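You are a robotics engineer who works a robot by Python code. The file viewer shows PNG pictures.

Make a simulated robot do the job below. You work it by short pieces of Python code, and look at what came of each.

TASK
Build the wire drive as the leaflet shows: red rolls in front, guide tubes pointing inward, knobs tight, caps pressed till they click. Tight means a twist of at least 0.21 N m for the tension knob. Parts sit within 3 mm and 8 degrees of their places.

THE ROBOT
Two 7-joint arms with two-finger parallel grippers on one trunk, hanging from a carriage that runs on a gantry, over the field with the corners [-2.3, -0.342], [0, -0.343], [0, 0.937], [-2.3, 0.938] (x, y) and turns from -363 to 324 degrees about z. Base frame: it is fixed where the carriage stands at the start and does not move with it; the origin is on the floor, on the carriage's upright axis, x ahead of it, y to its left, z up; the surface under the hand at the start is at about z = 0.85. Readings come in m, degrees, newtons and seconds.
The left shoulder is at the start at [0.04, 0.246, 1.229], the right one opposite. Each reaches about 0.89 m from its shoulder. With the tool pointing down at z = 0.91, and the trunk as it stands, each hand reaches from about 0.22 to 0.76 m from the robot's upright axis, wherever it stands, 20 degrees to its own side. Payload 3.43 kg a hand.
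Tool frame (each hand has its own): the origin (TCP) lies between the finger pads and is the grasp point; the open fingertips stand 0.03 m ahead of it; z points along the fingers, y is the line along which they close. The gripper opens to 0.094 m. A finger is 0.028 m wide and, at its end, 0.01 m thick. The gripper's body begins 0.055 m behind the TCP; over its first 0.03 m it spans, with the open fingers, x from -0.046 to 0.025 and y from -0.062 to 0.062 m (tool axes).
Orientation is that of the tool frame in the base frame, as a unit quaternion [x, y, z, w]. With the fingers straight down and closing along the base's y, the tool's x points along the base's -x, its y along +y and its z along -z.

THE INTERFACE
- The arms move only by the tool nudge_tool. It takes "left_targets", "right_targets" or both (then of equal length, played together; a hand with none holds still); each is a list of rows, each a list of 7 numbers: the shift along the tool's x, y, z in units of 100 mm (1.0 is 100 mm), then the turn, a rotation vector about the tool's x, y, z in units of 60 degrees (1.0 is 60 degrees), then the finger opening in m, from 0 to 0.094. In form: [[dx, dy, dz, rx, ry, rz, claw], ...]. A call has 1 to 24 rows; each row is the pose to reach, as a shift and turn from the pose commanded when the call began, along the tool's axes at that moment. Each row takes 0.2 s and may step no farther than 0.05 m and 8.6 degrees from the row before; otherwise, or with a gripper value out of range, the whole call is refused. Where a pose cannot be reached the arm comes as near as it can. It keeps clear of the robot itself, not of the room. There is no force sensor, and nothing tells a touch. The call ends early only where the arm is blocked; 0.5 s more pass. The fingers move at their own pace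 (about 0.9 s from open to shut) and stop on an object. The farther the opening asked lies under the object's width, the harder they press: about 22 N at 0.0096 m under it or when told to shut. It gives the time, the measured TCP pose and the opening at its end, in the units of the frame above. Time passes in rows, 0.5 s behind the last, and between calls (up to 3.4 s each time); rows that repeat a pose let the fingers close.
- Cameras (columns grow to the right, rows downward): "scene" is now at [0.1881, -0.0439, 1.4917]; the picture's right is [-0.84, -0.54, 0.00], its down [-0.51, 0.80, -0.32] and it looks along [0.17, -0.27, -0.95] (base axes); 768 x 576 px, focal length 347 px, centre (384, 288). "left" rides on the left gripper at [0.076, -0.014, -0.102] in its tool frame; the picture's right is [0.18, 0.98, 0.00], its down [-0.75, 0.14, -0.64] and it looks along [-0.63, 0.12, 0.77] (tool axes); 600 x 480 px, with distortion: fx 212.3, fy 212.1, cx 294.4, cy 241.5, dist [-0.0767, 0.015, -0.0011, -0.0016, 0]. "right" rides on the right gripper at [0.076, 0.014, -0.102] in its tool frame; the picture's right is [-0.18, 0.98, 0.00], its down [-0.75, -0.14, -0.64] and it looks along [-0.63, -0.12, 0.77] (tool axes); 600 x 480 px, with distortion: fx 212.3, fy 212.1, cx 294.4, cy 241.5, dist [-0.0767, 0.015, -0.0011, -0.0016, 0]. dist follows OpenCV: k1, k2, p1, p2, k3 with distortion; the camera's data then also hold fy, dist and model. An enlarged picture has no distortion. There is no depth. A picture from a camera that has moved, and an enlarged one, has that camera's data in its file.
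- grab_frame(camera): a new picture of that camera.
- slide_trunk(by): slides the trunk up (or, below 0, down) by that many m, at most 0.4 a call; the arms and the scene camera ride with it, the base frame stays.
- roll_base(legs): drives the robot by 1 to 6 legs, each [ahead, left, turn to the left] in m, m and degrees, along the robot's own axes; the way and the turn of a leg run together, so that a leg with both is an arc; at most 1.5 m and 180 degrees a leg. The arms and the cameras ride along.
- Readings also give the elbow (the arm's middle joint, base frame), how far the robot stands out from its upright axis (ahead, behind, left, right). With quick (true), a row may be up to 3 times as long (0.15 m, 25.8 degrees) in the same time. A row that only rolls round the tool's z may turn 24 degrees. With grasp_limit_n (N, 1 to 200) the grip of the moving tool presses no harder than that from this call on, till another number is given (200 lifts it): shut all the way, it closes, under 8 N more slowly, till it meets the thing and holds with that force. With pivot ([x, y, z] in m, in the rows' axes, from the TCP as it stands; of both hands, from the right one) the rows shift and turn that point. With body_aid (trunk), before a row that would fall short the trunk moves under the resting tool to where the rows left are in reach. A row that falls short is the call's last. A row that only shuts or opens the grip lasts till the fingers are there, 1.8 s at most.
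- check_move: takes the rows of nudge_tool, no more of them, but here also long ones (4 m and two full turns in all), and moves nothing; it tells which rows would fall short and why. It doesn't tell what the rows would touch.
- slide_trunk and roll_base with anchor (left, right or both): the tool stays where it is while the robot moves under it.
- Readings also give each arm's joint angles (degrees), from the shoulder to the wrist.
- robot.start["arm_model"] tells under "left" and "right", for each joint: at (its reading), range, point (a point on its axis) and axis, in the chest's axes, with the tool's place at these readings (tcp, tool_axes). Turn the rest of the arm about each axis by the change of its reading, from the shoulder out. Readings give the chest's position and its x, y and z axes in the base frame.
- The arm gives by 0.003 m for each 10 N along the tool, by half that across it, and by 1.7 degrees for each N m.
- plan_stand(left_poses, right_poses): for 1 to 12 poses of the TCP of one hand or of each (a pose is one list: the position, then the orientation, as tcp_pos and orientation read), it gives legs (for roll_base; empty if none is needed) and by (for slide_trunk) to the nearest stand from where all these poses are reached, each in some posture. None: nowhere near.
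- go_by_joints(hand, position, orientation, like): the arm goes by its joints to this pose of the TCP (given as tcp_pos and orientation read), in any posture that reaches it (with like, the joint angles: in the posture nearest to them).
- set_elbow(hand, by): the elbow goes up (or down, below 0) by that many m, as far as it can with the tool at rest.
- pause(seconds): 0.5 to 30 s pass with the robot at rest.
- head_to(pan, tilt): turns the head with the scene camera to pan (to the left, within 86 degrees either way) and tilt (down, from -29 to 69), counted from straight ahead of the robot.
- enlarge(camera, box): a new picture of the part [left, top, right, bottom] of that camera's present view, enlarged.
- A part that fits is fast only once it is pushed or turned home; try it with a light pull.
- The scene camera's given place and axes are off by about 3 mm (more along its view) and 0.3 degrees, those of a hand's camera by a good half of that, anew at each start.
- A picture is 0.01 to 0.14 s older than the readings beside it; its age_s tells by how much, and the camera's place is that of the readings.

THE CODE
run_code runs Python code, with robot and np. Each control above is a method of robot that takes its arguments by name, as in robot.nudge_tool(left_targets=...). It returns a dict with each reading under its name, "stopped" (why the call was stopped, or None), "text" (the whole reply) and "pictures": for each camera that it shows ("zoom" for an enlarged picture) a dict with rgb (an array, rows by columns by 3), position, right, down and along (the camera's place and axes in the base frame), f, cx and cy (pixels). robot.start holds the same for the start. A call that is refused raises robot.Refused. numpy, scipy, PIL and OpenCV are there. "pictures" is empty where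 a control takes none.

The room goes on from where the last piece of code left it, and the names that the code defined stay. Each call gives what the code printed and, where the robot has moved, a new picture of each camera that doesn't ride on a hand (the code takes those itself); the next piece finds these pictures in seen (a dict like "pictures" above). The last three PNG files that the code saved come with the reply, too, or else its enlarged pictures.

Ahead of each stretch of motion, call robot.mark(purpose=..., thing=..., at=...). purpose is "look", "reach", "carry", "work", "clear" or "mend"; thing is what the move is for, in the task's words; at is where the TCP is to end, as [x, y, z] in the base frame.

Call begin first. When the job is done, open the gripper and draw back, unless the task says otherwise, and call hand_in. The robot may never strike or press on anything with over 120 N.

Request:
begin()

```text
The code runs in /workdir/runs/start0.
time: 0.0
left_tcp_pos: [0.5414, 0.3744, 1.2459]
left_orientation: [0.0, 1.0, -0.001, 0.0]
left_finger_gap: 0.0939
left_joint angles: [139.2, -6.9, 128.1, 70.6, 83.7, 55.0, -139.5]
left_elbow: [0.2746, 0.2288, 1.4734]
right_tcp_pos: [0.4192, -0.4474, 1.1981]
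right_orientation: [0.0, 1.0, 0.0, 0.0]
right_finger_gap: 0.0943
right_joint angles: [-11.8, 135.2, 16.8, 102.0, -78.8, 42.8, 118.2]
right_elbow: [0.1212, -0.4773, 1.4648]
trunk travel left (down, up): [-0.382, 0.399]
robot x, y, heading: [-0.0015, 0.0022, 0.1]
stands out: [0.595, 0.094, 0.48, 0.56]
chest position: [-0.0008, -0.0, 1.2293]
chest axes: [[1.0, 0.0, 0.0], [0.0, 1.0, 0.0], [0.0, 0.0, 1.0]]
head pan, tilt: [-57.4, 71.6]
at 0 s; pictures: scene
```

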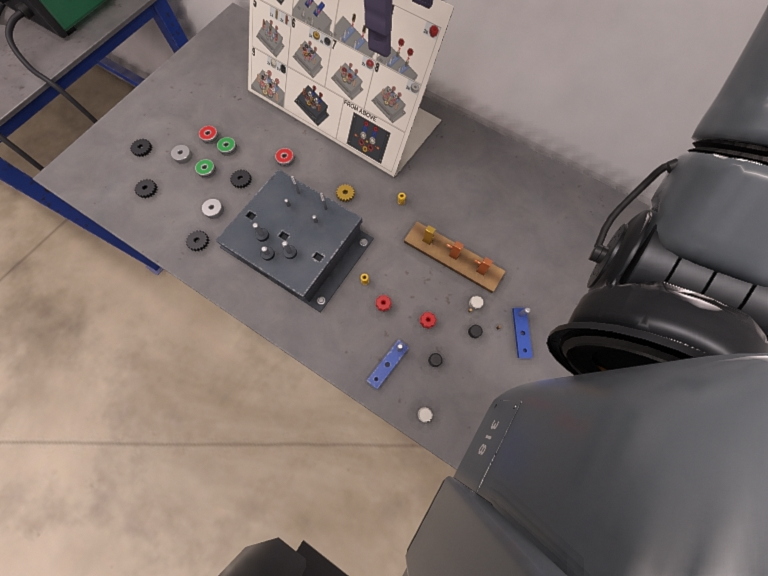

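```python
import json
for k,v in robot.start.items():
    if k not in ('pictures',): print(k, v)
p=robot.start['pictures']['scene']
print({k:v for k,v in p.items() if k!='rgb'})
r=robot.enlarge(camera='scene',box=[230,0,470,180])
print(r['text'])
```

```text
stopped None
text time: 0.0
left_tcp_pos: [0.5414, 0.3744, 1.2459]
left_orientation: [0.0, 1.0, -0.001, 0.0]
left_finger_gap: 0.0939
left_joint angles: [139.2, -6.9, 128.1, 70.6, 83.7, 55.0, -139.5]
left_elbow: [0.2746, 0.2288, 1.4734]
right_tcp_pos: [0.4192, -0.4474, 1.1981]
right_orientation: [0.0, 1.0, 0.0, 0.0]
right_finger_gap: 0.0943
right_joint angles: [-11.8, 135.2, 16.8, 102.0, -78.8, 42.8, 118.2]
right_elbow: [0.1212, -0.4773, 1.4648]
trunk travel left (down, up): [-0.382, 0.399]
robot x, y, heading: [-0.0015, 0.0022, 0.1]
stands out: [0.595, 0.094, 0.48, 0.56]
chest position: [-0.0008, -0.0, 1.2293]
chest axes: [[1.0, 0.0, 0.0], [0.0, 1.0, 0.0], [0.0, 0.0, 1.0]]
head pan, tilt: [-57.4, 71.6]
time 0.0
left_tcp_pos [0.5414, 0.3744, 1.2459]
left_orientation [0.0, 1.0, -0.001, 0.0]
left_finger_gap 0.0939
left_joint angles [139.2, -6.9, 128.1, 70.6, 83.7, 55.0, -139.5]
left_elbow [0.2746, 0.2288, 1.4734]
right_tcp_pos [0.4192, -0.4474, 1.1981]
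right_orientation [0.0, 1.0, 0.0, 0.0]
right_finger_gap 0.0943
right_joint angles [-11.8, 135.2, 16.8, 102.0, -78.8, 42.8, 118.2]
right_elbow [0.1212, -0.4773, 1.4648]
trunk travel left (down, up) [-0.382, 0.399]
robot x, y, heading [-0.0015, 0.0022, 0.1]
stands out [0.595, 0.094, 0.48, 0.56]
chest position [-0.0008, -0.0, 1.2293]
chest axes [[1.0, 0.0, 0.0], [0.0, 1.0, 0.0], [0.0, 0.0, 1.0]]
head pan, tilt [-57.4, 71.6]
arm_model {'left': {'at': [139.22, -6.91, 128.09, 70.63, 83.65, 54.98, -139.52], 'range': [[-66.0, 170.0], [-23.0, 147.0], [-147.0, 147.0], [2.0, 144.0], [-84.0, 84.0], [-115.0, 115.0], [-172.0, 172.0]], 'point': [[0.04, 0.1732, 0.0], [0.04, 0.2462, 0.0], [0.1059, 0.234, 0.0764], [0.2762, 0.2299, 0.2444], [0.4919, 0.4156, 0.2521], [0.5407, 0.374, 0.2073], [0.5407, 0.374, 0.1523]], 'axis': [[0.0, -1.0, 0.0], [-0.7573, 0.0, 0.6531], [-0.6484, 0.1202, -0.7518], [-0.5476, 0.6124, 0.5702], [-0.4363, 0.3726, -0.8191], [0.6491, 0.7607, 0.0003], [-0.0003, -0.0001, 1.0]], 'slides': [False, False, False, False, False, False, False], 'tcp': [0.5407, 0.3741, 0.0173], 'tool_axes': [[-1.0, -0.0001, -0.0003], [-0.0001, 1.0, 0.0001], [0.0003, 0.0001, -1.0]]}, 'right': {'at': [-11.84, 135.16, 16.75, 102.02, -78.75, 42.81, 118.17], 'range': [[-66.0, 170.0], [-23.0, 147.0], [-147.0, 147.0], [2.0, 144.0], [-84.0, 84.0], [-115.0, 115.0], [-172.0, 172.0]], 'point': [[0.04, -0.1732, 0.0], [0.04, -0.2462, 0.0], [0.0548, -0.3179, 0.0706], [0.1199, -0.4787, 0.2352], [0.3931, -0.4008, 0.2162], [0.4183, -0.4475, 0.1589], [0.4183, -0.4475, 0.1039]], 'axis': [[0.0, -1.0, 0.0], [-0.9787, 0.0, 0.2052], [0.1455, -0.7051, 0.694], [-0.1435, 0.679, 0.72], [0.3462, -0.6471, 0.6793], [0.8813, 0.4725, 0.001], [0.0007, 0.0008, -1.0]], 'slides': [False, False, False, False, False, False, False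], 'tcp': [0.4184, -0.4474, -0.0311], 'tool_axes': [[-1.0, -0.0004, -0.0007], [-0.0004, 1.0, 0.0008], [0.0007, 0.0008, -1.0]]}}
{'position': array([ 0.1881, -0.0439,  1.4917]), 'right': array([-0.842 , -0.5395,  0.    ]), 'down': array([-0.512 ,  0.7991, -0.3151]), 'along': array([ 0.17  , -0.2653, -0.9491]), 'f': 346.6, 'cx': 384.0, 'cy': 288.0, 'age_s': 0.119}
3.20 times; it has an f, cx and cy of its own
at 0 s; pictures: 002_zoom.png
```

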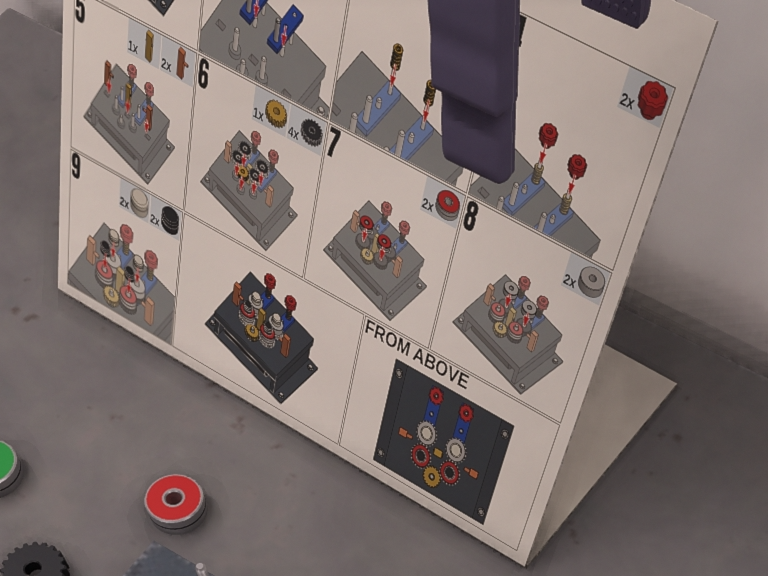

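```python
from PIL import Image
import os
def save(rgb,name):
    Image.fromarray(np.asarray(rgb).astype(np.uint8)).save(name)
r=robot.grab_frame(camera='right'); R0=r['pictures']['right']; save(R0['rgb'],'r0.png')
r=robot.grab_frame(camera='left'); L0=r['pictures']['left']; save(L0['rgb'],'l0.png')
r=robot.enlarge(camera='scene',box=[120,110,390,312]); Z1=r['pictures']['zoom']; save(Z1['rgb'],'z1.png')
print({k:v for k,v in R0.items() if k!='rgb'})
print({k:v for k,v in Z1.items() if k!='rgb'})
print(os.getcwd(), os.listdir('.'))
```

```text
{'position': array([ 0.3411, -0.4345,  1.3026]), 'right': array([1.818e-01, 9.834e-01, 3.000e-04]), 'down': array([ 0.7528, -0.1393,  0.6433]), 'along': array([ 0.6326, -0.1167, -0.7657]), 'f': 212.3, 'cx': 294.4, 'cy': 241.5, 'fy': 212.1, 'dist': array([-0.0767,  0.015 , -0.0011, -0.0016,  0.    ]), 'model': 'radial', 'age_s': 0.102}
{'position': array([ 0.1881, -0.0439,  1.4917]), 'right': array([-0.842 , -0.5395,  0.    ]), 'down': array([-0.512 ,  0.7991, -0.3151]), 'along': array([ 0.17  , -0.2653, -0.9491]), 'f': 985.9, 'cx': 750.9, 'cy': 507.0, 'age_s': 0.119}
/workdir/runs/start0 ['now.json', '.link', '.new', '.mark', '.shown', 'z1.png', 'l0.png', 'printed.txt', 'pics', 'r0.png']
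at 0 s; pictures: r0.png, l0.png, z1.png
```

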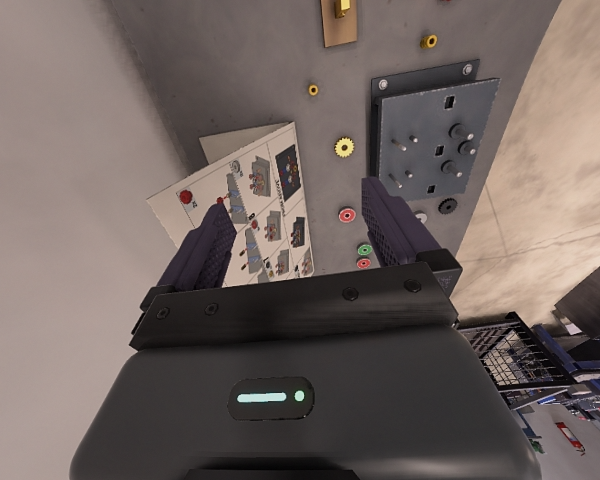

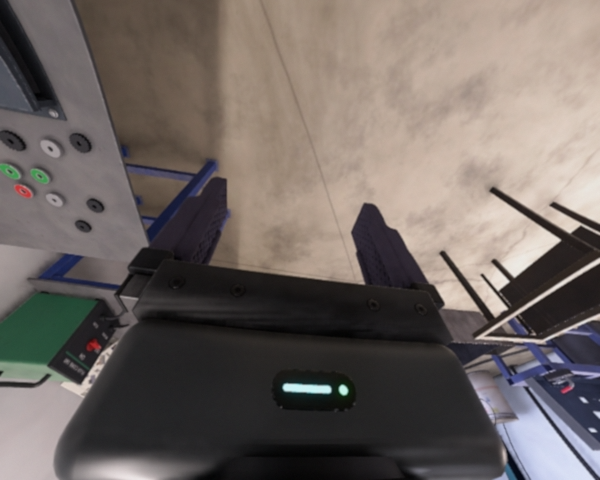

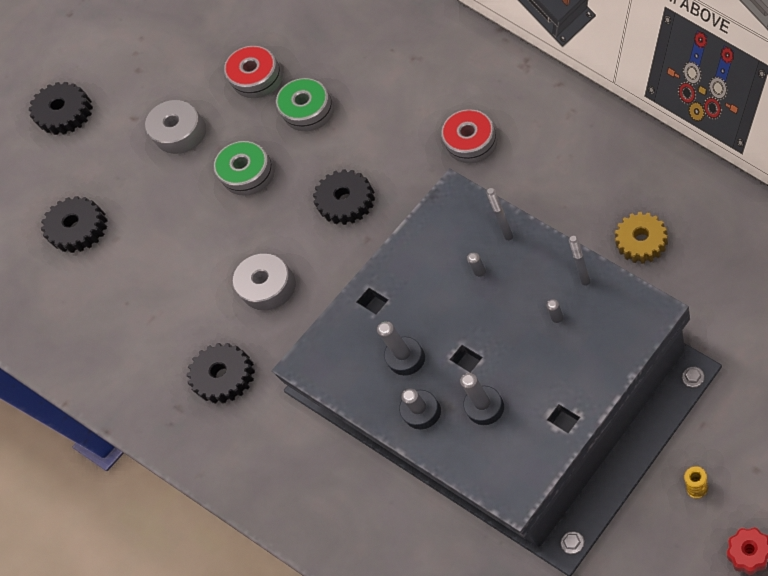

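```python
robot.mark(purpose='look',thing='leaflet',at=[0.419,-0.447,1.198])
r=robot.head_to(pan=-57,tilt=55)
print(r['text'])
print(r['pictures'].keys())
```

```text
time: 1.2
left_tcp_pos: [0.5414, 0.3744, 1.2459]
left_orientation: [0.0, 1.0, -0.001, 0.0]
left_finger_gap: 0.0939
left_joint angles: [139.2, -6.9, 128.1, 70.6, 83.7, 55.0, -139.5]
left_elbow: [0.2746, 0.2288, 1.4734]
right_tcp_pos: [0.4192, -0.4474, 1.1981]
right_orientation: [0.0, 1.0, 0.0, 0.0]
right_finger_gap: 0.0943
right_joint angles: [-11.8, 135.2, 16.7, 102.0, -78.8, 42.8, 118.2]
right_elbow: [0.1212, -0.4773, 1.4648]
trunk travel left (down, up): [-0.382, 0.399]
robot x, y, heading: [-0.0015, 0.0022, 0.1]
stands out: [0.595, 0.094, 0.48, 0.56]
chest position: [-0.0008, -0.0, 1.2293]
chest axes: [[1.0, 0.0, 0.0], [0.0, 1.0, 0.0], [0.0, 0.0, 1.0]]
head pan, tilt: [-57.0, 55.0]
dict_keys([])
at 1 s; pictures: scene
```

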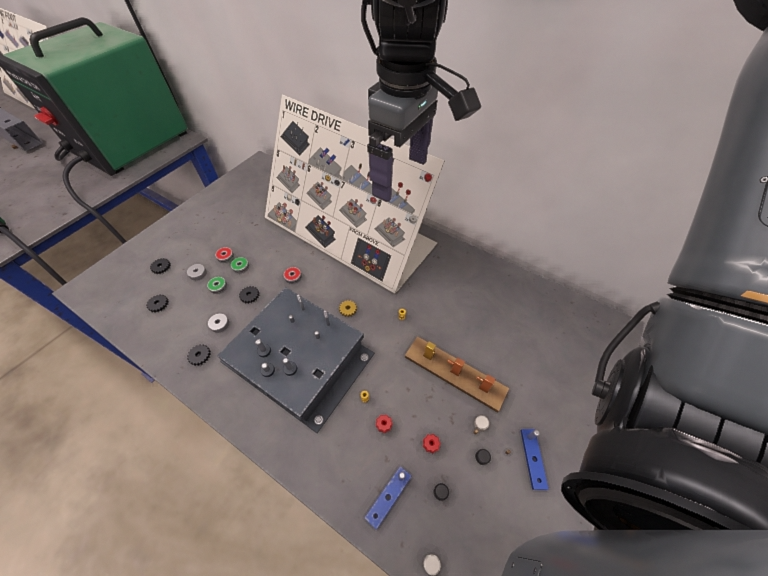

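```python
S1=seen['scene']
print({k:v for k,v in S1.items() if k!='rgb'})
def zoom(cam,box,name=None):
    r=robot.enlarge(camera=cam,box=[int(round(b)) for b in box]); z=r['pictures']['zoom']
    if name: save(z['rgb'],name)
    return z
zA=zoom('scene',[262,92,390,188],'a.png')
zB=zoom('scene',[258,150,386,246],'b.png')
zC=zoom('scene',[325,190,453,286],'c.png')
```

```text
{'position': array([ 0.1992, -0.0604,  1.5098]), 'right': array([-0.8388, -0.5445,  0.    ]), 'down': array([-0.4462,  0.6874, -0.573 ]), 'along': array([ 0.312 , -0.4806, -0.8195]), 'f': 346.6, 'cx': 384.0, 'cy': 288.0, 'age_s': 0.091}
at 1 s; pictures: a.png, b.png, c.png
```

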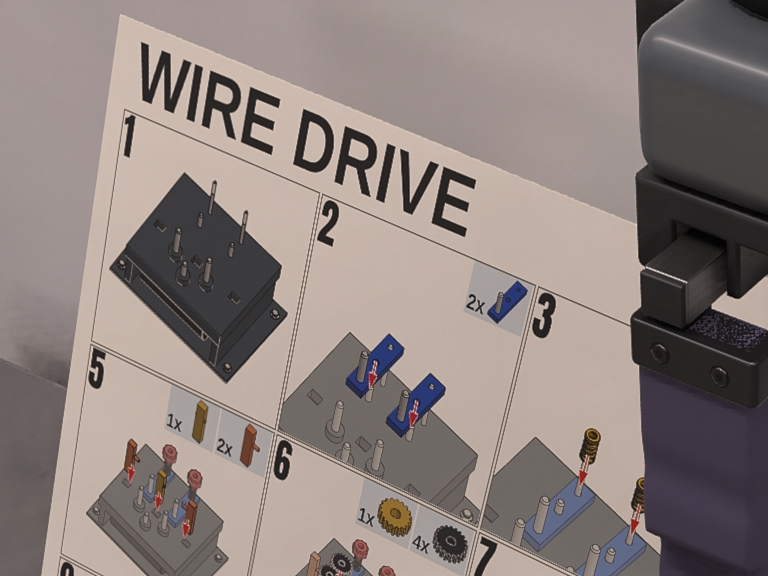

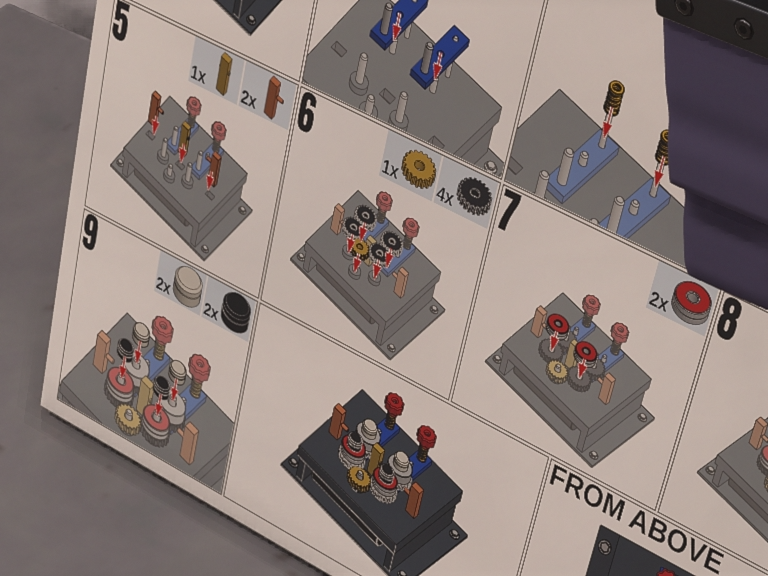

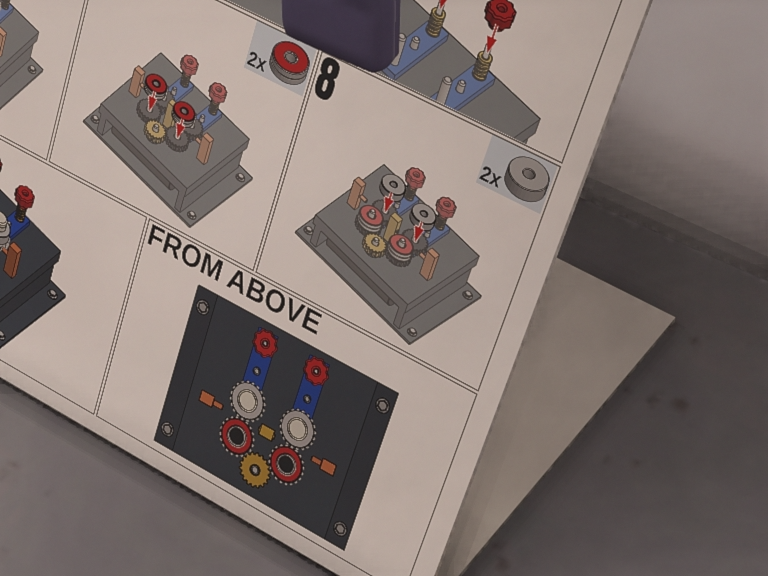

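```python
zD=zoom('scene',[392,322,520,418],'a.png')
zE=zoom('scene',[440,405,568,501],'b.png')
zF=zoom('scene',[345,455,473,551],'c.png')
```

```text
at 1 s; pictures: a.png, b.png, c.png
```

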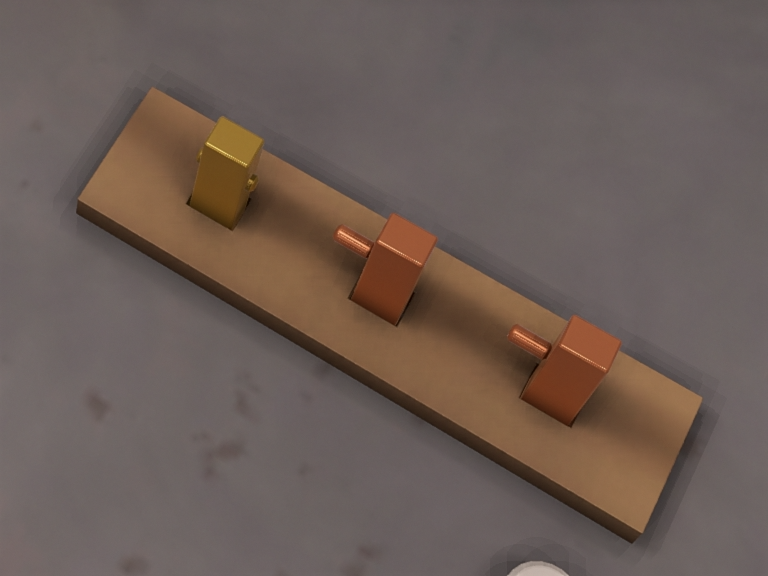

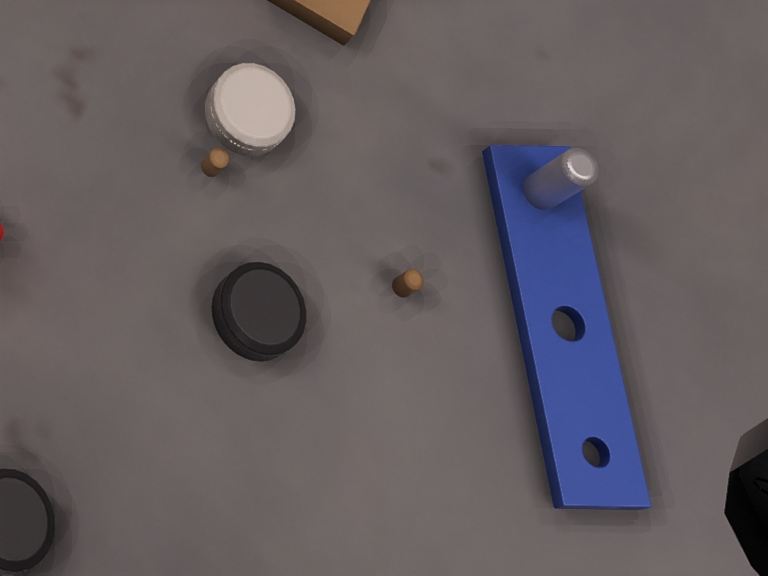

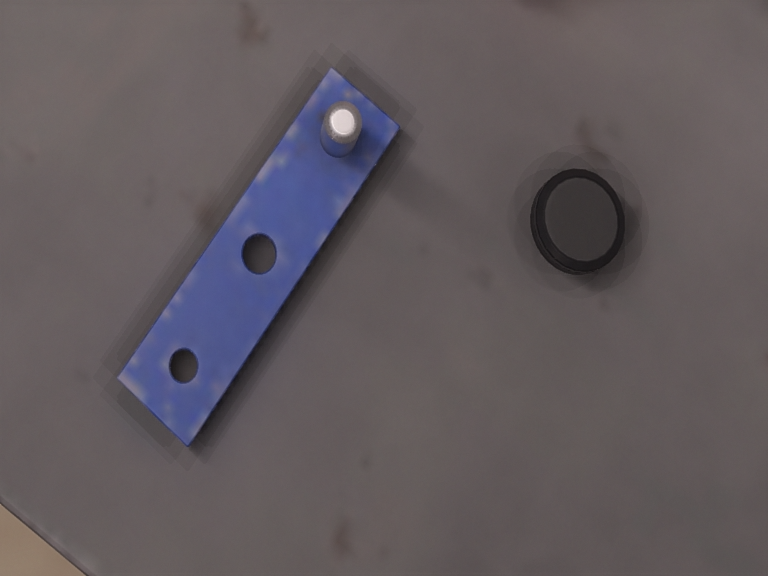

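```python
zG=zoom('scene',[228,286,356,382],'a.png')
zH=zoom('scene',[335,375,463,471],'b.png')
zI=zoom('scene',[310,270,438,366],'c.png')
```

```text
at 1 s; pictures: a.png, b.png, c.png
```

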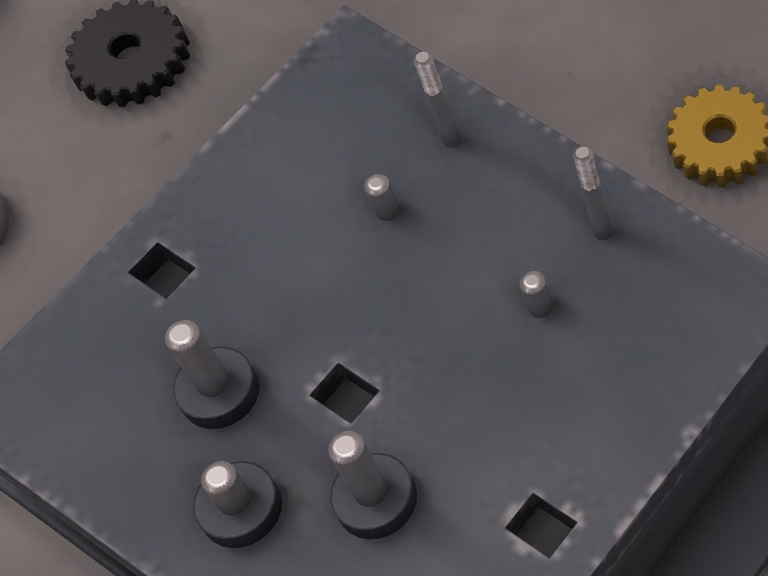

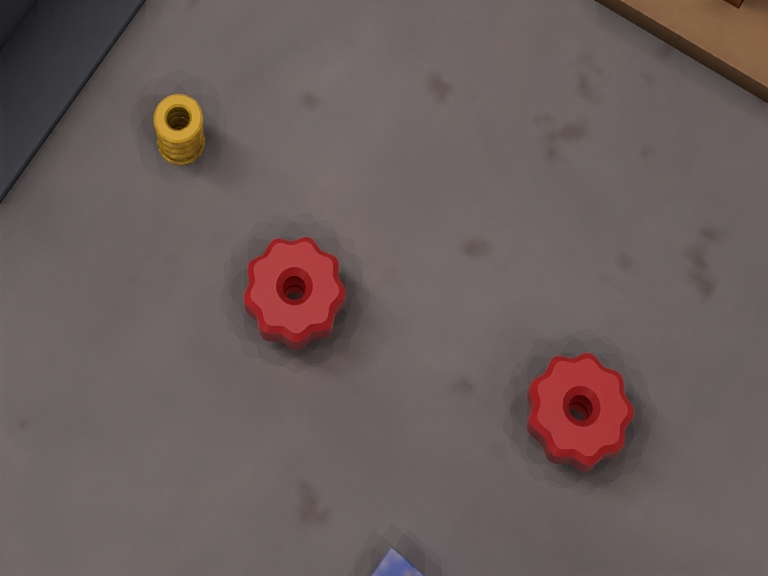

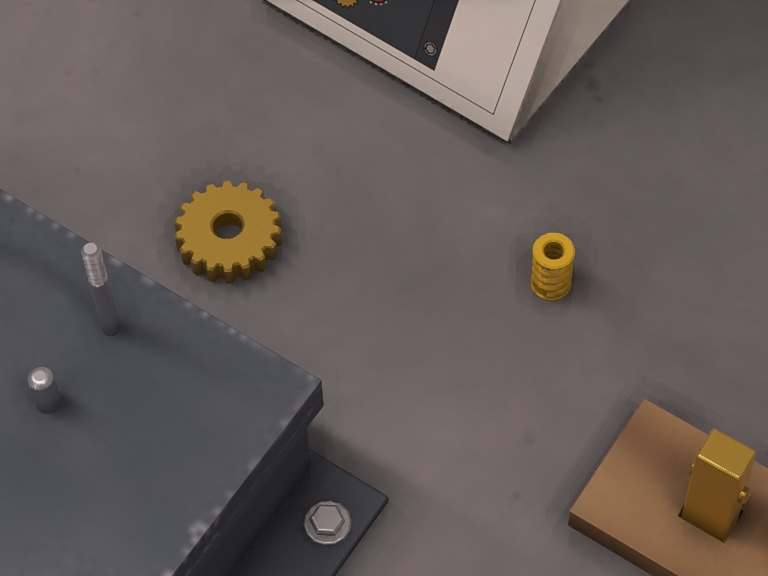

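```python
import cv2
from scipy.spatial.transform import Rotation as Rot
from scipy.optimize import least_squares
def camR(p): return np.array([p['right'],p['down'],p['along']],float)
def ray(p,uv):
    uv=np.asarray(uv,float)
    if 'dist' in p:
        K=np.array([[p['f'],0,p['cx']],[0,p['fy'],p['cy']],[0,0,1]])
        n=cv2.undistortPointsIter(uv.reshape(1,1,2),K,np.array(p['dist']),None,None,(3,50,1e-9)).ravel()
    else: n=np.array([(uv[0]-p['cx'])/p['f'],(uv[1]-p['cy'])/p['f']])
    d=camR(p).T@np.array([n[0],n[1],1]); return d/np.linalg.norm(d)
def proj(p,X):
    X=np.asarray(X,float); c=(X-p['position'])@camR(p).T
    if 'dist' in p:
        K=np.array([[p['f'],0,p['cx']],[0,p['fy'],p['cy']],[0,0,1]])
        o=cv2.projectPoints(c.reshape(-1,3),np.zeros(3),np.zeros(3),K,np.array(p['dist']))[0]
        return o.reshape(X.shape[:-1]+(2,))
    return np.stack([p['cx']+p['f']*c[...,0]/c[...,2],p['cy']+p['f']*c[...,1]/c[...,2]],-1)
def onz(p,uv,z):
    d=ray(p,uv); o=np.array(p['position']); return o+d*(z-o[2])/d[2]
def tri(obs):
    A=np.zeros((3,3));b=np.zeros(3)
    for p,uv in obs:
        d=ray(p,uv);M=np.eye(3)-np.outer(d,d);A+=M;b+=M@p['position']
    X=np.linalg.solve(A,b)
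    return X,[np.linalg.norm(np.cross(ray(p,uv),X-p['position'])) for p,uv in obs]
def meta(p): return {k:v for k,v in p.items() if k!='rgb'}
np.set_printoptions(precision=4,suppress=True,linewidth=160)
zR1=zoom('right',[375,105,495,201],'a.png')
zR2=zoom('right',[290,30,510,206],'b.png')
zL1=zoom('left',[0,100,170,236],'c.png')
print(meta(zR1),zR1['rgb'].shape)
```

```text
{'position': array([ 0.3411, -0.4345,  1.3026]), 'right': array([0.1817, 0.9834, 0.0003]), 'down': array([ 0.7529, -0.1393,  0.6433]), 'along': array([ 0.6326, -0.1167, -0.7657]), 'f': 923.4, 'cx': -356.0, 'cy': 652.3, 'age_s': 0.107} (479, 600, 3)
at 1 s; pictures: a.png, b.png, c.png
```

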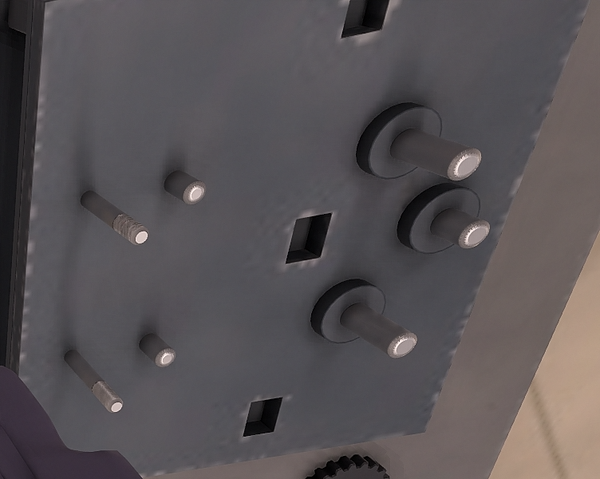

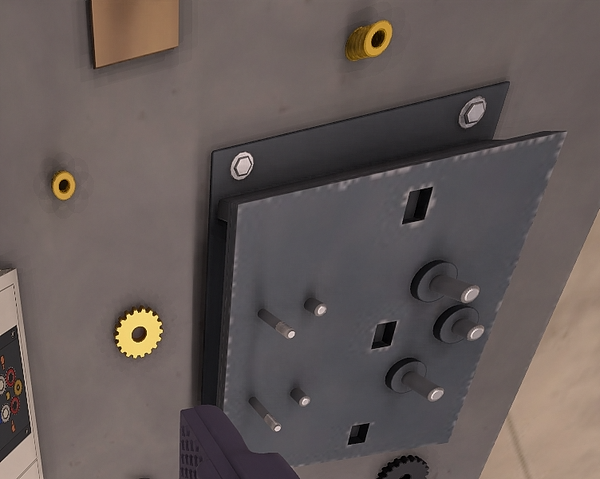

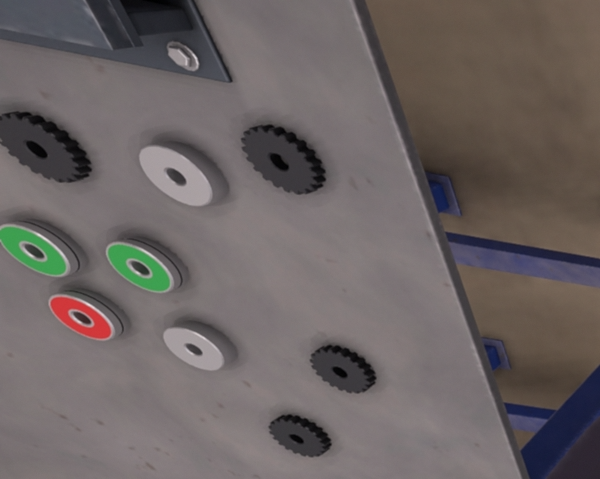

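```python
F={'studL':((423,59),(117,406)),'studR':((583,153),(141,237)),'pivL':((377,184),(166,357)),'pivR':((532,281),(195,193)),
'shL':((181,334),(403,346)),'shR':((345,446),(465,163)),'mot':((217,476),(474,234)),
'C1':((339,363),(286,264)),'C2':((379,391),(296,218)),'C3':((351,423),(332,212)),'C4':((310,394),(321,257)),
'L1':((159,242),(244,436)),'L2':((195,267),(251,402)),'L3':((165,298),(282,397)),'L4':((128,272),(274,431)),
'studLb':((451,141),(71,357)),'studRb':((602,233),(88,198))}
P0={}
for k,(a,b) in F.items():
    X,e=tri([(zG,a),(zR1,b)]);P0[k]=X;print(k,X,np.round(np.array(e)*1000,1))
print('gearY',tri([(zI,(227,224)),(zR2,(139,333))]))
print('spring1',tri([(zI,(553,250)),(zR2,(63,186))]))
print('spring2',tri([(zH,(178,118)),(zR2,(378,38))]))
print('leaflet corner',tri([(zI,(510,141)),(zR2,(17,269))]))
print('plate corner',tri([(zI,(388,498)),(zR2,(212,151))]))
print('rack corner',tri([(zI,(646,401)),(zR2,(96,67))]))
for k,a,b in [('g1',(219,370),(279,161)),('grey1',(260,277),(176,176)),('g2',(343,192),(37,149)),('green1',(240,162),(140,268)),('red1',(250,65),(82,318)),('grey2',(171,121),(193,349)),('g3',(70,220),(340,372)),('g4',(57,104),(297,438))]:
    print(k,tri([(Z1,a),(zL1,b)]))
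```

```text
studL [ 0.5344 -0.2789  0.9595] [1. 1.]
studR [ 0.4699 -0.2794  0.9593] [1.2 1.2]
pivL [ 0.5341 -0.2468  0.9268] [1.5 1.5]
pivR [ 0.4698 -0.2471  0.9265] [1.6 1.6]
shL [ 0.534  -0.1689  0.9512] [1.6 1.6]
shR [ 0.4691 -0.1691  0.9507] [2.2 2.2]
mot [ 0.5016 -0.1448  0.9351] [2.1 2.1]
C1 [ 0.5103 -0.1968  0.9098] [1.4 1.4]
C2 [ 0.4931 -0.1967  0.9089] [2. 2.]
C3 [ 0.4929 -0.1837  0.9097] [1.9 1.9]
C4 [ 0.51   -0.1838  0.9106] [1.7 1.7]
L1 [ 0.5883 -0.1967  0.9108] [1.4 1.4]
L2 [ 0.5722 -0.1967  0.9098] [1.8 1.8]
L3 [ 0.5723 -0.1833  0.9096] [1.8 1.8]
L4 [ 0.5887 -0.1834  0.9106] [1.7 1.7]
studLb [ 0.5354 -0.279   0.9085] [1.1 1.1]
studRb [ 0.4703 -0.2792  0.9082] [1.7 1.7]
gearY (array([ 0.4851, -0.3566,  0.8555]), [np.float64(0.0018089213351842146), np.float64(0.0018089213351842267)])
spring1 (array([ 0.3753, -0.4069,  0.867 ]), [np.float64(0.001817941978436983), np.float64(0.001817941978436946)])
spring2 (array([ 0.3392, -0.2144,  0.8697]), [np.float64(0.0023519488434347404), np.float64(0.0023519488434347725)])
leaflet corner (array([ 0.4203, -0.448 ,  0.8504]), [np.float64(0.00034061783293173523), np.float64(0.0003406178329317545)])
plate corner (array([ 0.3764, -0.3017,  0.8474]), [np.float64(0.0021223659091139774), np.float64(0.002122365909114053)])
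rack corner (array([ 0.3197, -0.3784,  0.8553]), [np.float64(0.0015044379635329335), np.float64(0.0015044379635329665)])
g1 (array([ 0.671 , -0.1029,  0.8611]), [np.float64(0.0012274208568561439), np.float64(0.0012274208568562937)])
grey1 (array([ 0.6932, -0.1743,  0.8655]), [np.float64(0.0013753437979479384), np.float64(0.001375343797948053)])
g2 (array([ 0.6943, -0.2647,  0.8595]), [np.float64(0.0015989103962748231), np.float64(0.0015989103962748535)])
green1 (array([ 0.7725, -0.2413,  0.8653]), [np.float64(0.0015612298373862109), np.float64(0.0015612298373859795)])
red1 (array([ 0.8282, -0.3144,  0.8646]), [np.float64(0.0015294839358493877), np.float64(0.001529483935849393)])
grey2 (array([ 0.8416, -0.2408,  0.8663]), [np.float64(0.001510249105216781), np.float64(0.0015102491052168688)])
g3 (array([ 0.8468, -0.1354,  0.8621]), [np.float64(0.0018444687180022977), np.float64(0.0018444687180023214)])
g4 (array([ 0.9313, -0.2061,  0.8619]), [np.float64(0.002005476203070211), np.float64(0.002005476203070254)])
at 1 s; pictures: none, as the robot has not moved
```

```python
for k,p,uv,z in [('knob1',zH,(294,286),0.868),('knob2',zH,(581,406),0.868),('armA pin',zF,(343,121),0.89),('armA h1',zF,(259,253),0.856),('armA h2',zF,(183,365),0.856),
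 ('armB pin',zE,(579,166),0.89),('armB h1',zE,(568,323),0.856),('armB h2',zE,(596,452),0.856),('capK1',zF,(581,220),0.862),('capK2',zE,(262,308),0.862),('capW1',zE,(253,106),0.862),
 ('capW2',S1,(432,564),0.862),('peg1',zE,(218,158),0.862),('peg2',zE,(413,280),0.862),('brass',zD,(235,142),0.91),('cu1',zD,(408,240),0.91),('cu2',zD,(590,344),0.91),('red2',Z1,(468,130),0.864),('green2',Z1,(302,99),0.864),
 ('table corner',S1,(53,293),0.849),('table corner2',S1,(262,152),0.849),('table edge',S1,(388,575),0.849),('back edge',S1,(560,275),0.849),('leaflet L',S1,(265,216),0.849)]:
    print(k,onz(p,uv,z))
print(tri([(S1,(444,161)),(R0,(146,200))]))
def qdown(yaw):
    # tool pointing down, yaw in deg about base z from the start orientation
    return (Rot.from_euler('z',yaw,degrees=True)*Rot.from_quat([0,1,0,0]))
def pose(p,yaw): return list(map(float,p))+list(map(float,qdown(yaw).as_quat()))
for name,kw in [('L all',dict(left_poses=[pose([0.93,-0.206,0.88],-30),pose([0.50,-0.2,1.0],-30),pose([0.485,-0.357,0.88],-30),pose([0.83,-0.314,0.88],-30)])),
 ('R right',dict(right_poses=[pose([0.50,-0.2,1.0],-90),pose([0.1,-0.08,0.88],-90),pose([0.04,-0.33,0.88],-90)])),
 ('R all',dict(right_poses=[pose([0.93,-0.206,0.88],0),pose([0.50,-0.2,1.0],0)]))]:
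    try: print(name,robot.plan_stand(**kw)['text'])
    except Exception as e: print(name,e)
```

```text
knob1 [ 0.2846 -0.1919  0.868 ]
knob2 [ 0.1975 -0.209   0.868 ]
armA pin [ 0.2141 -0.1361  0.89  ]
armA h1 [ 0.2175 -0.101   0.856 ]
armA h2 [ 0.2207 -0.0688  0.856 ]
armB pin [ 0.0568 -0.3141  0.89  ]
armB h1 [ 0.0375 -0.285   0.856 ]
armB h2 [ 0.0201 -0.2577  0.856 ]
capK1 [ 0.1487 -0.1543  0.862 ]
capK2 [ 0.1131 -0.2394  0.862 ]
capW1 [ 0.1377 -0.289   0.862 ]
capW2 [ 0.1182 -0.0648  0.862 ]
peg1 [ 0.1403 -0.2697  0.862 ]
peg2 [ 0.0799 -0.2697  0.862 ]
brass [ 0.2802 -0.3491  0.91  ]
cu1 [ 0.2201 -0.349   0.91  ]
cu2 [ 0.1603 -0.3487  0.91  ]
red2 [ 0.6482 -0.3591  0.864 ]
green2 [ 0.7748 -0.3125  0.864 ]
table corner [ 1.0826 -0.021   0.849 ]
table corner2 [ 1.0685 -0.6812  0.849 ]
table edge [ 0.1649 -0.0184  0.849 ]
back edge [ 0.1187 -0.7087  0.849 ]
leaflet L [ 0.8527 -0.4721  0.849 ]
(array([ 0.4197, -0.6136,  1.102 ]), [np.float64(0.0005100053083881344), np.float64(0.000510005308388058)])
L all legs: None
by: None
R right legs: []
by: 0.1
R all legs: None
by: None
at 1 s; pictures: scene
```

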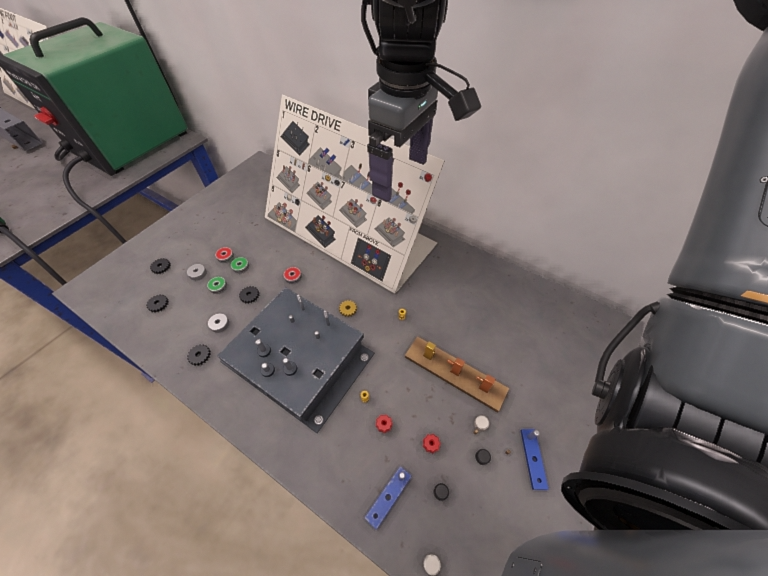

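```python
AM=robot.start['arm_model']
def fk(hand,q,allp=False):
    m=AM[hand]; R=np.eye(3); t=np.zeros(3); pts=[];axs=[]
    for i in range(7):
        a=np.array(m['axis'][i]);a=a/np.linalg.norm(a);p=np.array(m['point'][i])
        pts.append(R@p+t);axs.append(R@a)
        Ri=Rot.from_rotvec(a*np.radians(q[i]-m['at'][i])).as_matrix()
        t=R@(p-Ri@p)+t; R=R@Ri
    X=R@np.array(m['tcp'])+t; Rt=R@np.array(m['tool_axes']).T
    return (X,Rt,np.array(pts),np.array(axs)) if allp else (X,Rt)
def Rz(d): return Rot.from_euler('z',d,degrees=True).as_matrix()
def ik(hand,X,Rt,q0,margin=3,iters=150):
    rg=np.array(AM[hand]['range']);lo=rg[:,0]+margin;hi=rg[:,1]-margin
    q=np.clip(np.array(q0,float),lo,hi)
    for it in range(iters):
        x,r,P,A=fk(hand,q,True)
        e=np.r_[X-x,0.3*Rot.from_matrix(Rt@r.T).as_rotvec()]
        if np.linalg.norm(e)<2e-4: break
        J=np.vstack([np.cross(A,x-P).T,0.3*A.T])
        act=np.ones(7,bool)
        for k in range(3):
            Jm=J*act
            dq=np.degrees(Jm.T@np.linalg.solve(Jm@Jm.T+1e-4*np.eye(6),e))
            bad=((q<=lo+1e-6)&(dq<0))|((q>=hi-1e-6)&(dq>0))
            if not bad.any(): break
            act&=~bad
        m=np.abs(dq).max()
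        if m>12:dq*=12/m
        q=np.clip(q+dq,lo,hi)
    return q,np.linalg.norm(e)
for h in ('left','right'):
    x,r,P,A=fk(h,[0,0,0,0,0,0,0],True);print(h,x,'\n',r,'\n',P,'\n',A)
```

```text
left [ 0.0399  0.2464 -0.8901] 
 [[-1.      0.0001  0.0001]
 [ 0.0001  1.      0.0002]
 [-0.0001  0.0002 -1.    ]] 
 [[ 0.04    0.1732  0.    ]
 [ 0.04    0.2462  0.    ]
 [ 0.04    0.2462 -0.1016]
 [ 0.0712  0.2462 -0.3388]
 [ 0.04    0.2463 -0.6218]
 [ 0.0399  0.2463 -0.7001]
 [ 0.0399  0.2463 -0.7551]] 
 [[ 0.     -1.      0.    ]
 [ 1.      0.      0.0001]
 [-0.0001 -0.0001  1.    ]
 [-0.     -1.     -0.0001]
 [ 1.     -0.0001  0.0001]
 [-0.0001 -1.     -0.0001]
 [-0.0001 -0.0002  1.    ]]
right [ 0.0399 -0.2462 -0.8899] 
 [[-1.      0.0001 -0.    ]
 [ 0.0001  1.      0.    ]
 [ 0.      0.     -1.    ]] 
 [[ 0.04   -0.1732  0.    ]
 [ 0.04   -0.2462  0.    ]
 [ 0.04   -0.2462 -0.1017]
 [ 0.0712 -0.2462 -0.3388]
 [ 0.04   -0.2462 -0.6218]
 [ 0.04   -0.2463 -0.6999]
 [ 0.0399 -0.2462 -0.7549]] 
 [[ 0. -1.  0.]
 [-1.  0.  0.]
 [-0. -0. -1.]
 [ 0. -1. -0.]
 [-1. -0.  0.]
 [ 0. -1. -0.]
 [-0.  0. -1.]]
at 1 s; pictures: none, as the robot has not moved
```

```python
for pt in ([0.931,-0.206,0.882],[0.847,-0.135,0.882],[0.828,-0.314,0.882]):
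  for hand in ('left','right'):
    for yaw in (0,-90,90,180):
        try:
            r=robot.plan_stand(**{hand+'_poses':[pose(pt,yaw)]});print(pt,hand,yaw,r.get('legs'),r.get('by'))
        except Exception as e: print(e)
```

```text
[0.931, -0.206, 0.882] left 0 None None
[0.931, -0.206, 0.882] left -90 None None
[0.931, -0.206, 0.882] left 90 None None
[0.931, -0.206, 0.882] left 180 None None
[0.931, -0.206, 0.882] right 0 None None
[0.931, -0.206, 0.882] right -90 None None
[0.931, -0.206, 0.882] right 90 None None
[0.931, -0.206, 0.882] right 180 None None
[0.847, -0.135, 0.882] left 0 [[0.0, 0.0, -90.0]] -0.1
[0.847, -0.135, 0.882] left -90 [[0.0, 0.0, -90.0]] -0.1
[0.847, -0.135, 0.882] left 90 [[0.0, 0.0, -90.0]] -0.1
[0.847, -0.135, 0.882] left 180 [[0.0, 0.0, -90.0]] -0.1
[0.847, -0.135, 0.882] right 0 [[0.0, 0.0, 60.0]] -0.1
[0.847, -0.135, 0.882] right -90 [[0.0, 0.0, 60.0]] -0.1
[0.847, -0.135, 0.882] right 90 [[0.0, 0.0, 60.0]] -0.1
[0.847, -0.135, 0.882] right 180 [[0.0, 0.0, 60.0]] -0.1
[0.828, -0.314, 0.882] left 0 [[0.0, -0.225, 0.0], [0.0, 0.0, -90.0]] -0.1
[0.828, -0.314, 0.882] left -90 [[0.0, -0.225, 0.0], [0.0, 0.0, -90.0]] -0.1
[0.828, -0.314, 0.882] left 90 [[0.0, -0.225, 0.0], [0.0, 0.0, -90.0]] -0.1
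[0.828, -0.314, 0.882] left 180 [[0.0, -0.225, 0.0], [0.0, 0.0, -90.0]] -0.1
[0.828, -0.314, 0.882] right 0 [[0.0, -0.15, 0.0], [0.0, 0.0, 60.0]] -0.1
[0.828, -0.314, 0.882] right -90 [[0.0, -0.15, 0.0], [0.0, 0.0, 60.0]] -0.1
[0.828, -0.314, 0.882] right 90 [[0.0, -0.15, 0.0], [0.0, 0.0, 60.0]] -0.1
[0.828, -0.314, 0.882] right 180 [[0.0, -0.15, 0.0], [0.0, 0.0, 60.0]] -0.1
at 1 s; pictures: scene
```

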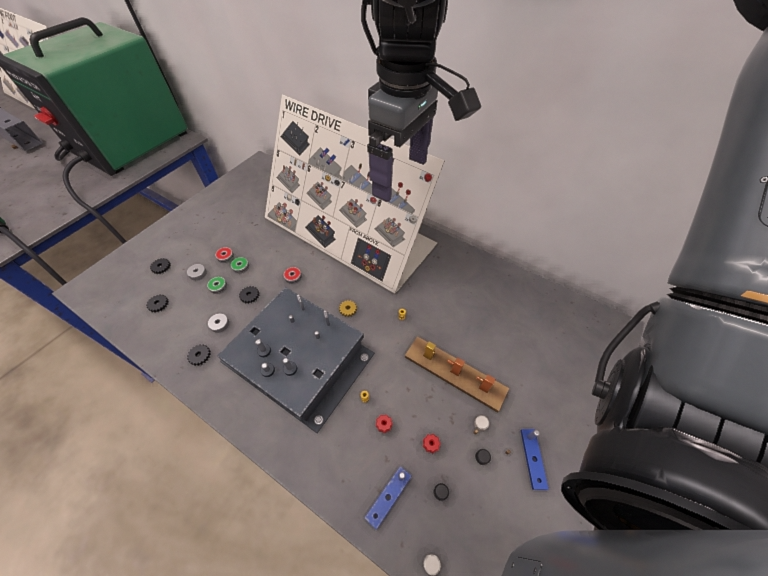

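```python
RG=np.array(AM['right']['range'])
def ikbest(X,axis=(0,0,-1),q0=None):
    # position + tool axis, keep joints 1..6 centred
    axis=np.array(axis,float); mid=RG[:6].mean(1); half=(RG[:6,1]-RG[:6,0])/2
    def f(q6):
        x,r=fk('right',np.r_[q6,0]); return np.r_[(x-X)*1000,(r[:,2]-axis)*300,0.5*((q6-mid)/half)**3]
    best=None
    for s in ([[-11.8,120,16.8,102,-60,42.8],[20,40,0,90,-40,-60]] if q0 is None else [q0]):
        o=least_squares(f,np.array(s,float),bounds=(RG[:6,0],RG[:6,1]),max_nfev=60)
        err=np.linalg.norm(o.fun[:6]); mg=np.minimum(o.x-RG[:6,0],RG[:6,1]-o.x).min()
        sc=mg if err<1 else -err
        if best is None or sc>best[0]: best=(sc,o.x)
    return best
def tochest(st,X): return Rz(-st[2])@(np.array(X)-np.array([st[0],st[1],st[3]]))
ptsA={'armA':(0.2175,-0.101,0.881),'armB':(0.0375,-0.285,0.881),'armBup':(0.0375,-0.285,0.96),'stud':(0.534,-0.279,1.0),'spr':(0.375,-0.407,0.885),'cu2':(0.16,-0.349,1.0),'sockL':(0.58,-0.19,0.96),'capW2':(0.118,-0.065,0.881),'capK2':(0.113,-0.24,0.881)}
import time
t=time.time()
for st in [(0,0,0,1.33),(0,0,0,1.42),(0,0.25,0,1.3),(0,0.3,10,1.3),(-0.1,0.15,30,1.33),(-0.15,0.1,45,1.36),(-0.2,0,45,1.36)]:
    print(st)
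    for k,X in ptsA.items():
        sc,q=ikbest(tochest(st,X)); print('   ',k,round(sc,1),np.round(q))
print(time.time()-t)
```

```text
(0, 0, 0, 1.33)
    armA 10.5 [ -12.   26.  -50.  131.   25. -104.]
    armB -14.5 [  53.   81. -147.  144.    8.  -59.]
    armBup -84.3 [-64.   3.  35. 144. -84. -55.]
    stud -7.5 [-66. 147.  39.  94. -50.  17.]
    spr 6.5 [  -1.   -3.   28.  110.   -6. -109.]
    cu2 -52.3 [ 122.  104. -143.  144.  -84.  -17.]
    sockL 3.7 [  30.    0.  -13.   81.   19. -111.]
    capW2 8.9 [ -21.   27.  -54.  135.  -12. -101.]
    capK2 0.0 [ 17.  62. -72. 144. -84. -58.]
(0, 0, 0, 1.42)
    armA 25.5 [-23.  15. -31. 117. -16. -89.]
    armB 13.6 [-19.  74. -70. 130.  -1. -56.]
    armBup -3.7 [  25.   84. -117.  144.    4.  -59.]
    stud 7.4 [  19.    1.    4.   88.   -1. -108.]
    spr 8.3 [ 12.  53. -29.  89. -76. -36.]
    cu2 1.5 [-53.  78.  11. 143. -68. -37.]
    sockL 17.2 [ 27.  -3.  -1.  70. -16. -98.]
    capW2 23.7 [-17.  29. -55. 120. -22. -87.]
    capK2 15.9 [-17.  59. -47. 128. -46. -62.]
(0, 0.25, 0, 1.3)
    armA 7.5 [ -2.  81. -32. 136. -72. -30.]
    armB 17.0 [ -6. 118. -87. 127.   4.  -9.]
    armBup 8.9 [ -2. 134. -90. 135.   2.  -1.]
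    stud 6.9 [-59. 136.  18.  74. -46.  33.]
    spr 8.8 [  20.   18.   55.   79.  -23. -106.]
    cu2 20.8 [ 35. 126. -74. 121. -48.   9.]
    sockL 3.3 [  35.   13.   14.   75.    6. -112.]
    capW2 -17.5 [-46.  57.   7. 144. -84. -47.]
    capK2 12.2 [  9. 114. -78. 132. -20. -15.]
(0, 0.3, 10, 1.3)
    armA 6.9 [  0. 109. -62. 137. -29. -23.]
    armB 27.9 [ -19.  113. -100.  116.   28.   -1.]
    armBup 20.5 [ -21.  125. -104.  123.   33.    5.]
    stud 20.7 [-45. 122.  -0.  75. -45.  33.]
    spr 30.3 [ -7.  93. -33.  66. -54.  18.]
    cu2 12.5 [ 28. 135. -92. 113. -29.  19.]
    sockL 7.1 [-59. 130.  11.  76. -40.  31.]
    capW2 -9.8 [-66. 123. -41. 144.  26. -37.]
    capK2 19.7 [ -9. 118. -89. 124.   9.  -6.]
(-0.1, 0.15, 30, 1.33)
    armA 7.7 [-58.  64.  19. 136. -69. -39.]
    armB 15.3 [ -24.   99. -102.  129.   40.  -22.]
    armBup 5.3 [ -26.  111. -111.  139.   48.  -15.]
    stud 35.3 [-25. 111. -17.  83. -49.  24.]
    spr 41.2 [  3. 106. -75.  88. -19.  18.]
    cu2 14.1 [-21. 131. -98. 130.  27.   3.]
    sockL 11.2 [-55. 121.   3.  78. -37.  27.]
    capW2 -2.7 [-56.  35.  13. 144. -84. -60.]
    capK2 9.8 [-15. 107. -91. 134.  18. -26.]
(-0.15, 0.1, 45, 1.36)
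    armA 11.4 [  0.  97. -70. 133. -24. -33.]
    armB 19.9 [ -29.   87. -104.  124.   49.  -27.]
    armBup 9.0 [ -31.   95. -112.  135.   59.  -21.]
    stud 38.9 [  4. 108. -55.  81. -41.  25.]
    spr 44.2 [-10. 103. -88.  84.   9.  19.]
    cu2 16.8 [ -14.  120. -114.  127.   34.   -1.]
    sockL 21.7 [-44. 106.  -7.  73. -41.  25.]
    capW2 3.8 [ -6.  85. -72. 140. -21. -54.]
    capK2 14.5 [-20.  97. -95. 129.  28. -29.]
(-0.2, 0, 45, 1.36)
    armA 18.5 [-14.  74. -25. 125. -65. -35.]
    armB 8.7 [-19.  92. -93. 135.  28. -39.]
    armBup -18.3 [-66. 105. -62. 144.  49. -33.]
    stud 33.1 [-33. 108. -13.  76. -47.  25.]
    spr 43.4 [ -0. 104. -75.  90. -14.  13.]
    cu2 5.8 [-13. 128. -93. 138.  15.  -9.]
    sockL 11.4 [  34.   33.   57.   50.  -73. -103.]
    capW2 10.3 [ 12.  66. -59. 134. -72. -48.]
    capK2 8.5 [ -8.  98. -80. 136.  -3. -37.]
14.669353246688843
at 1 s; pictures: none, as the robot has not moved
```

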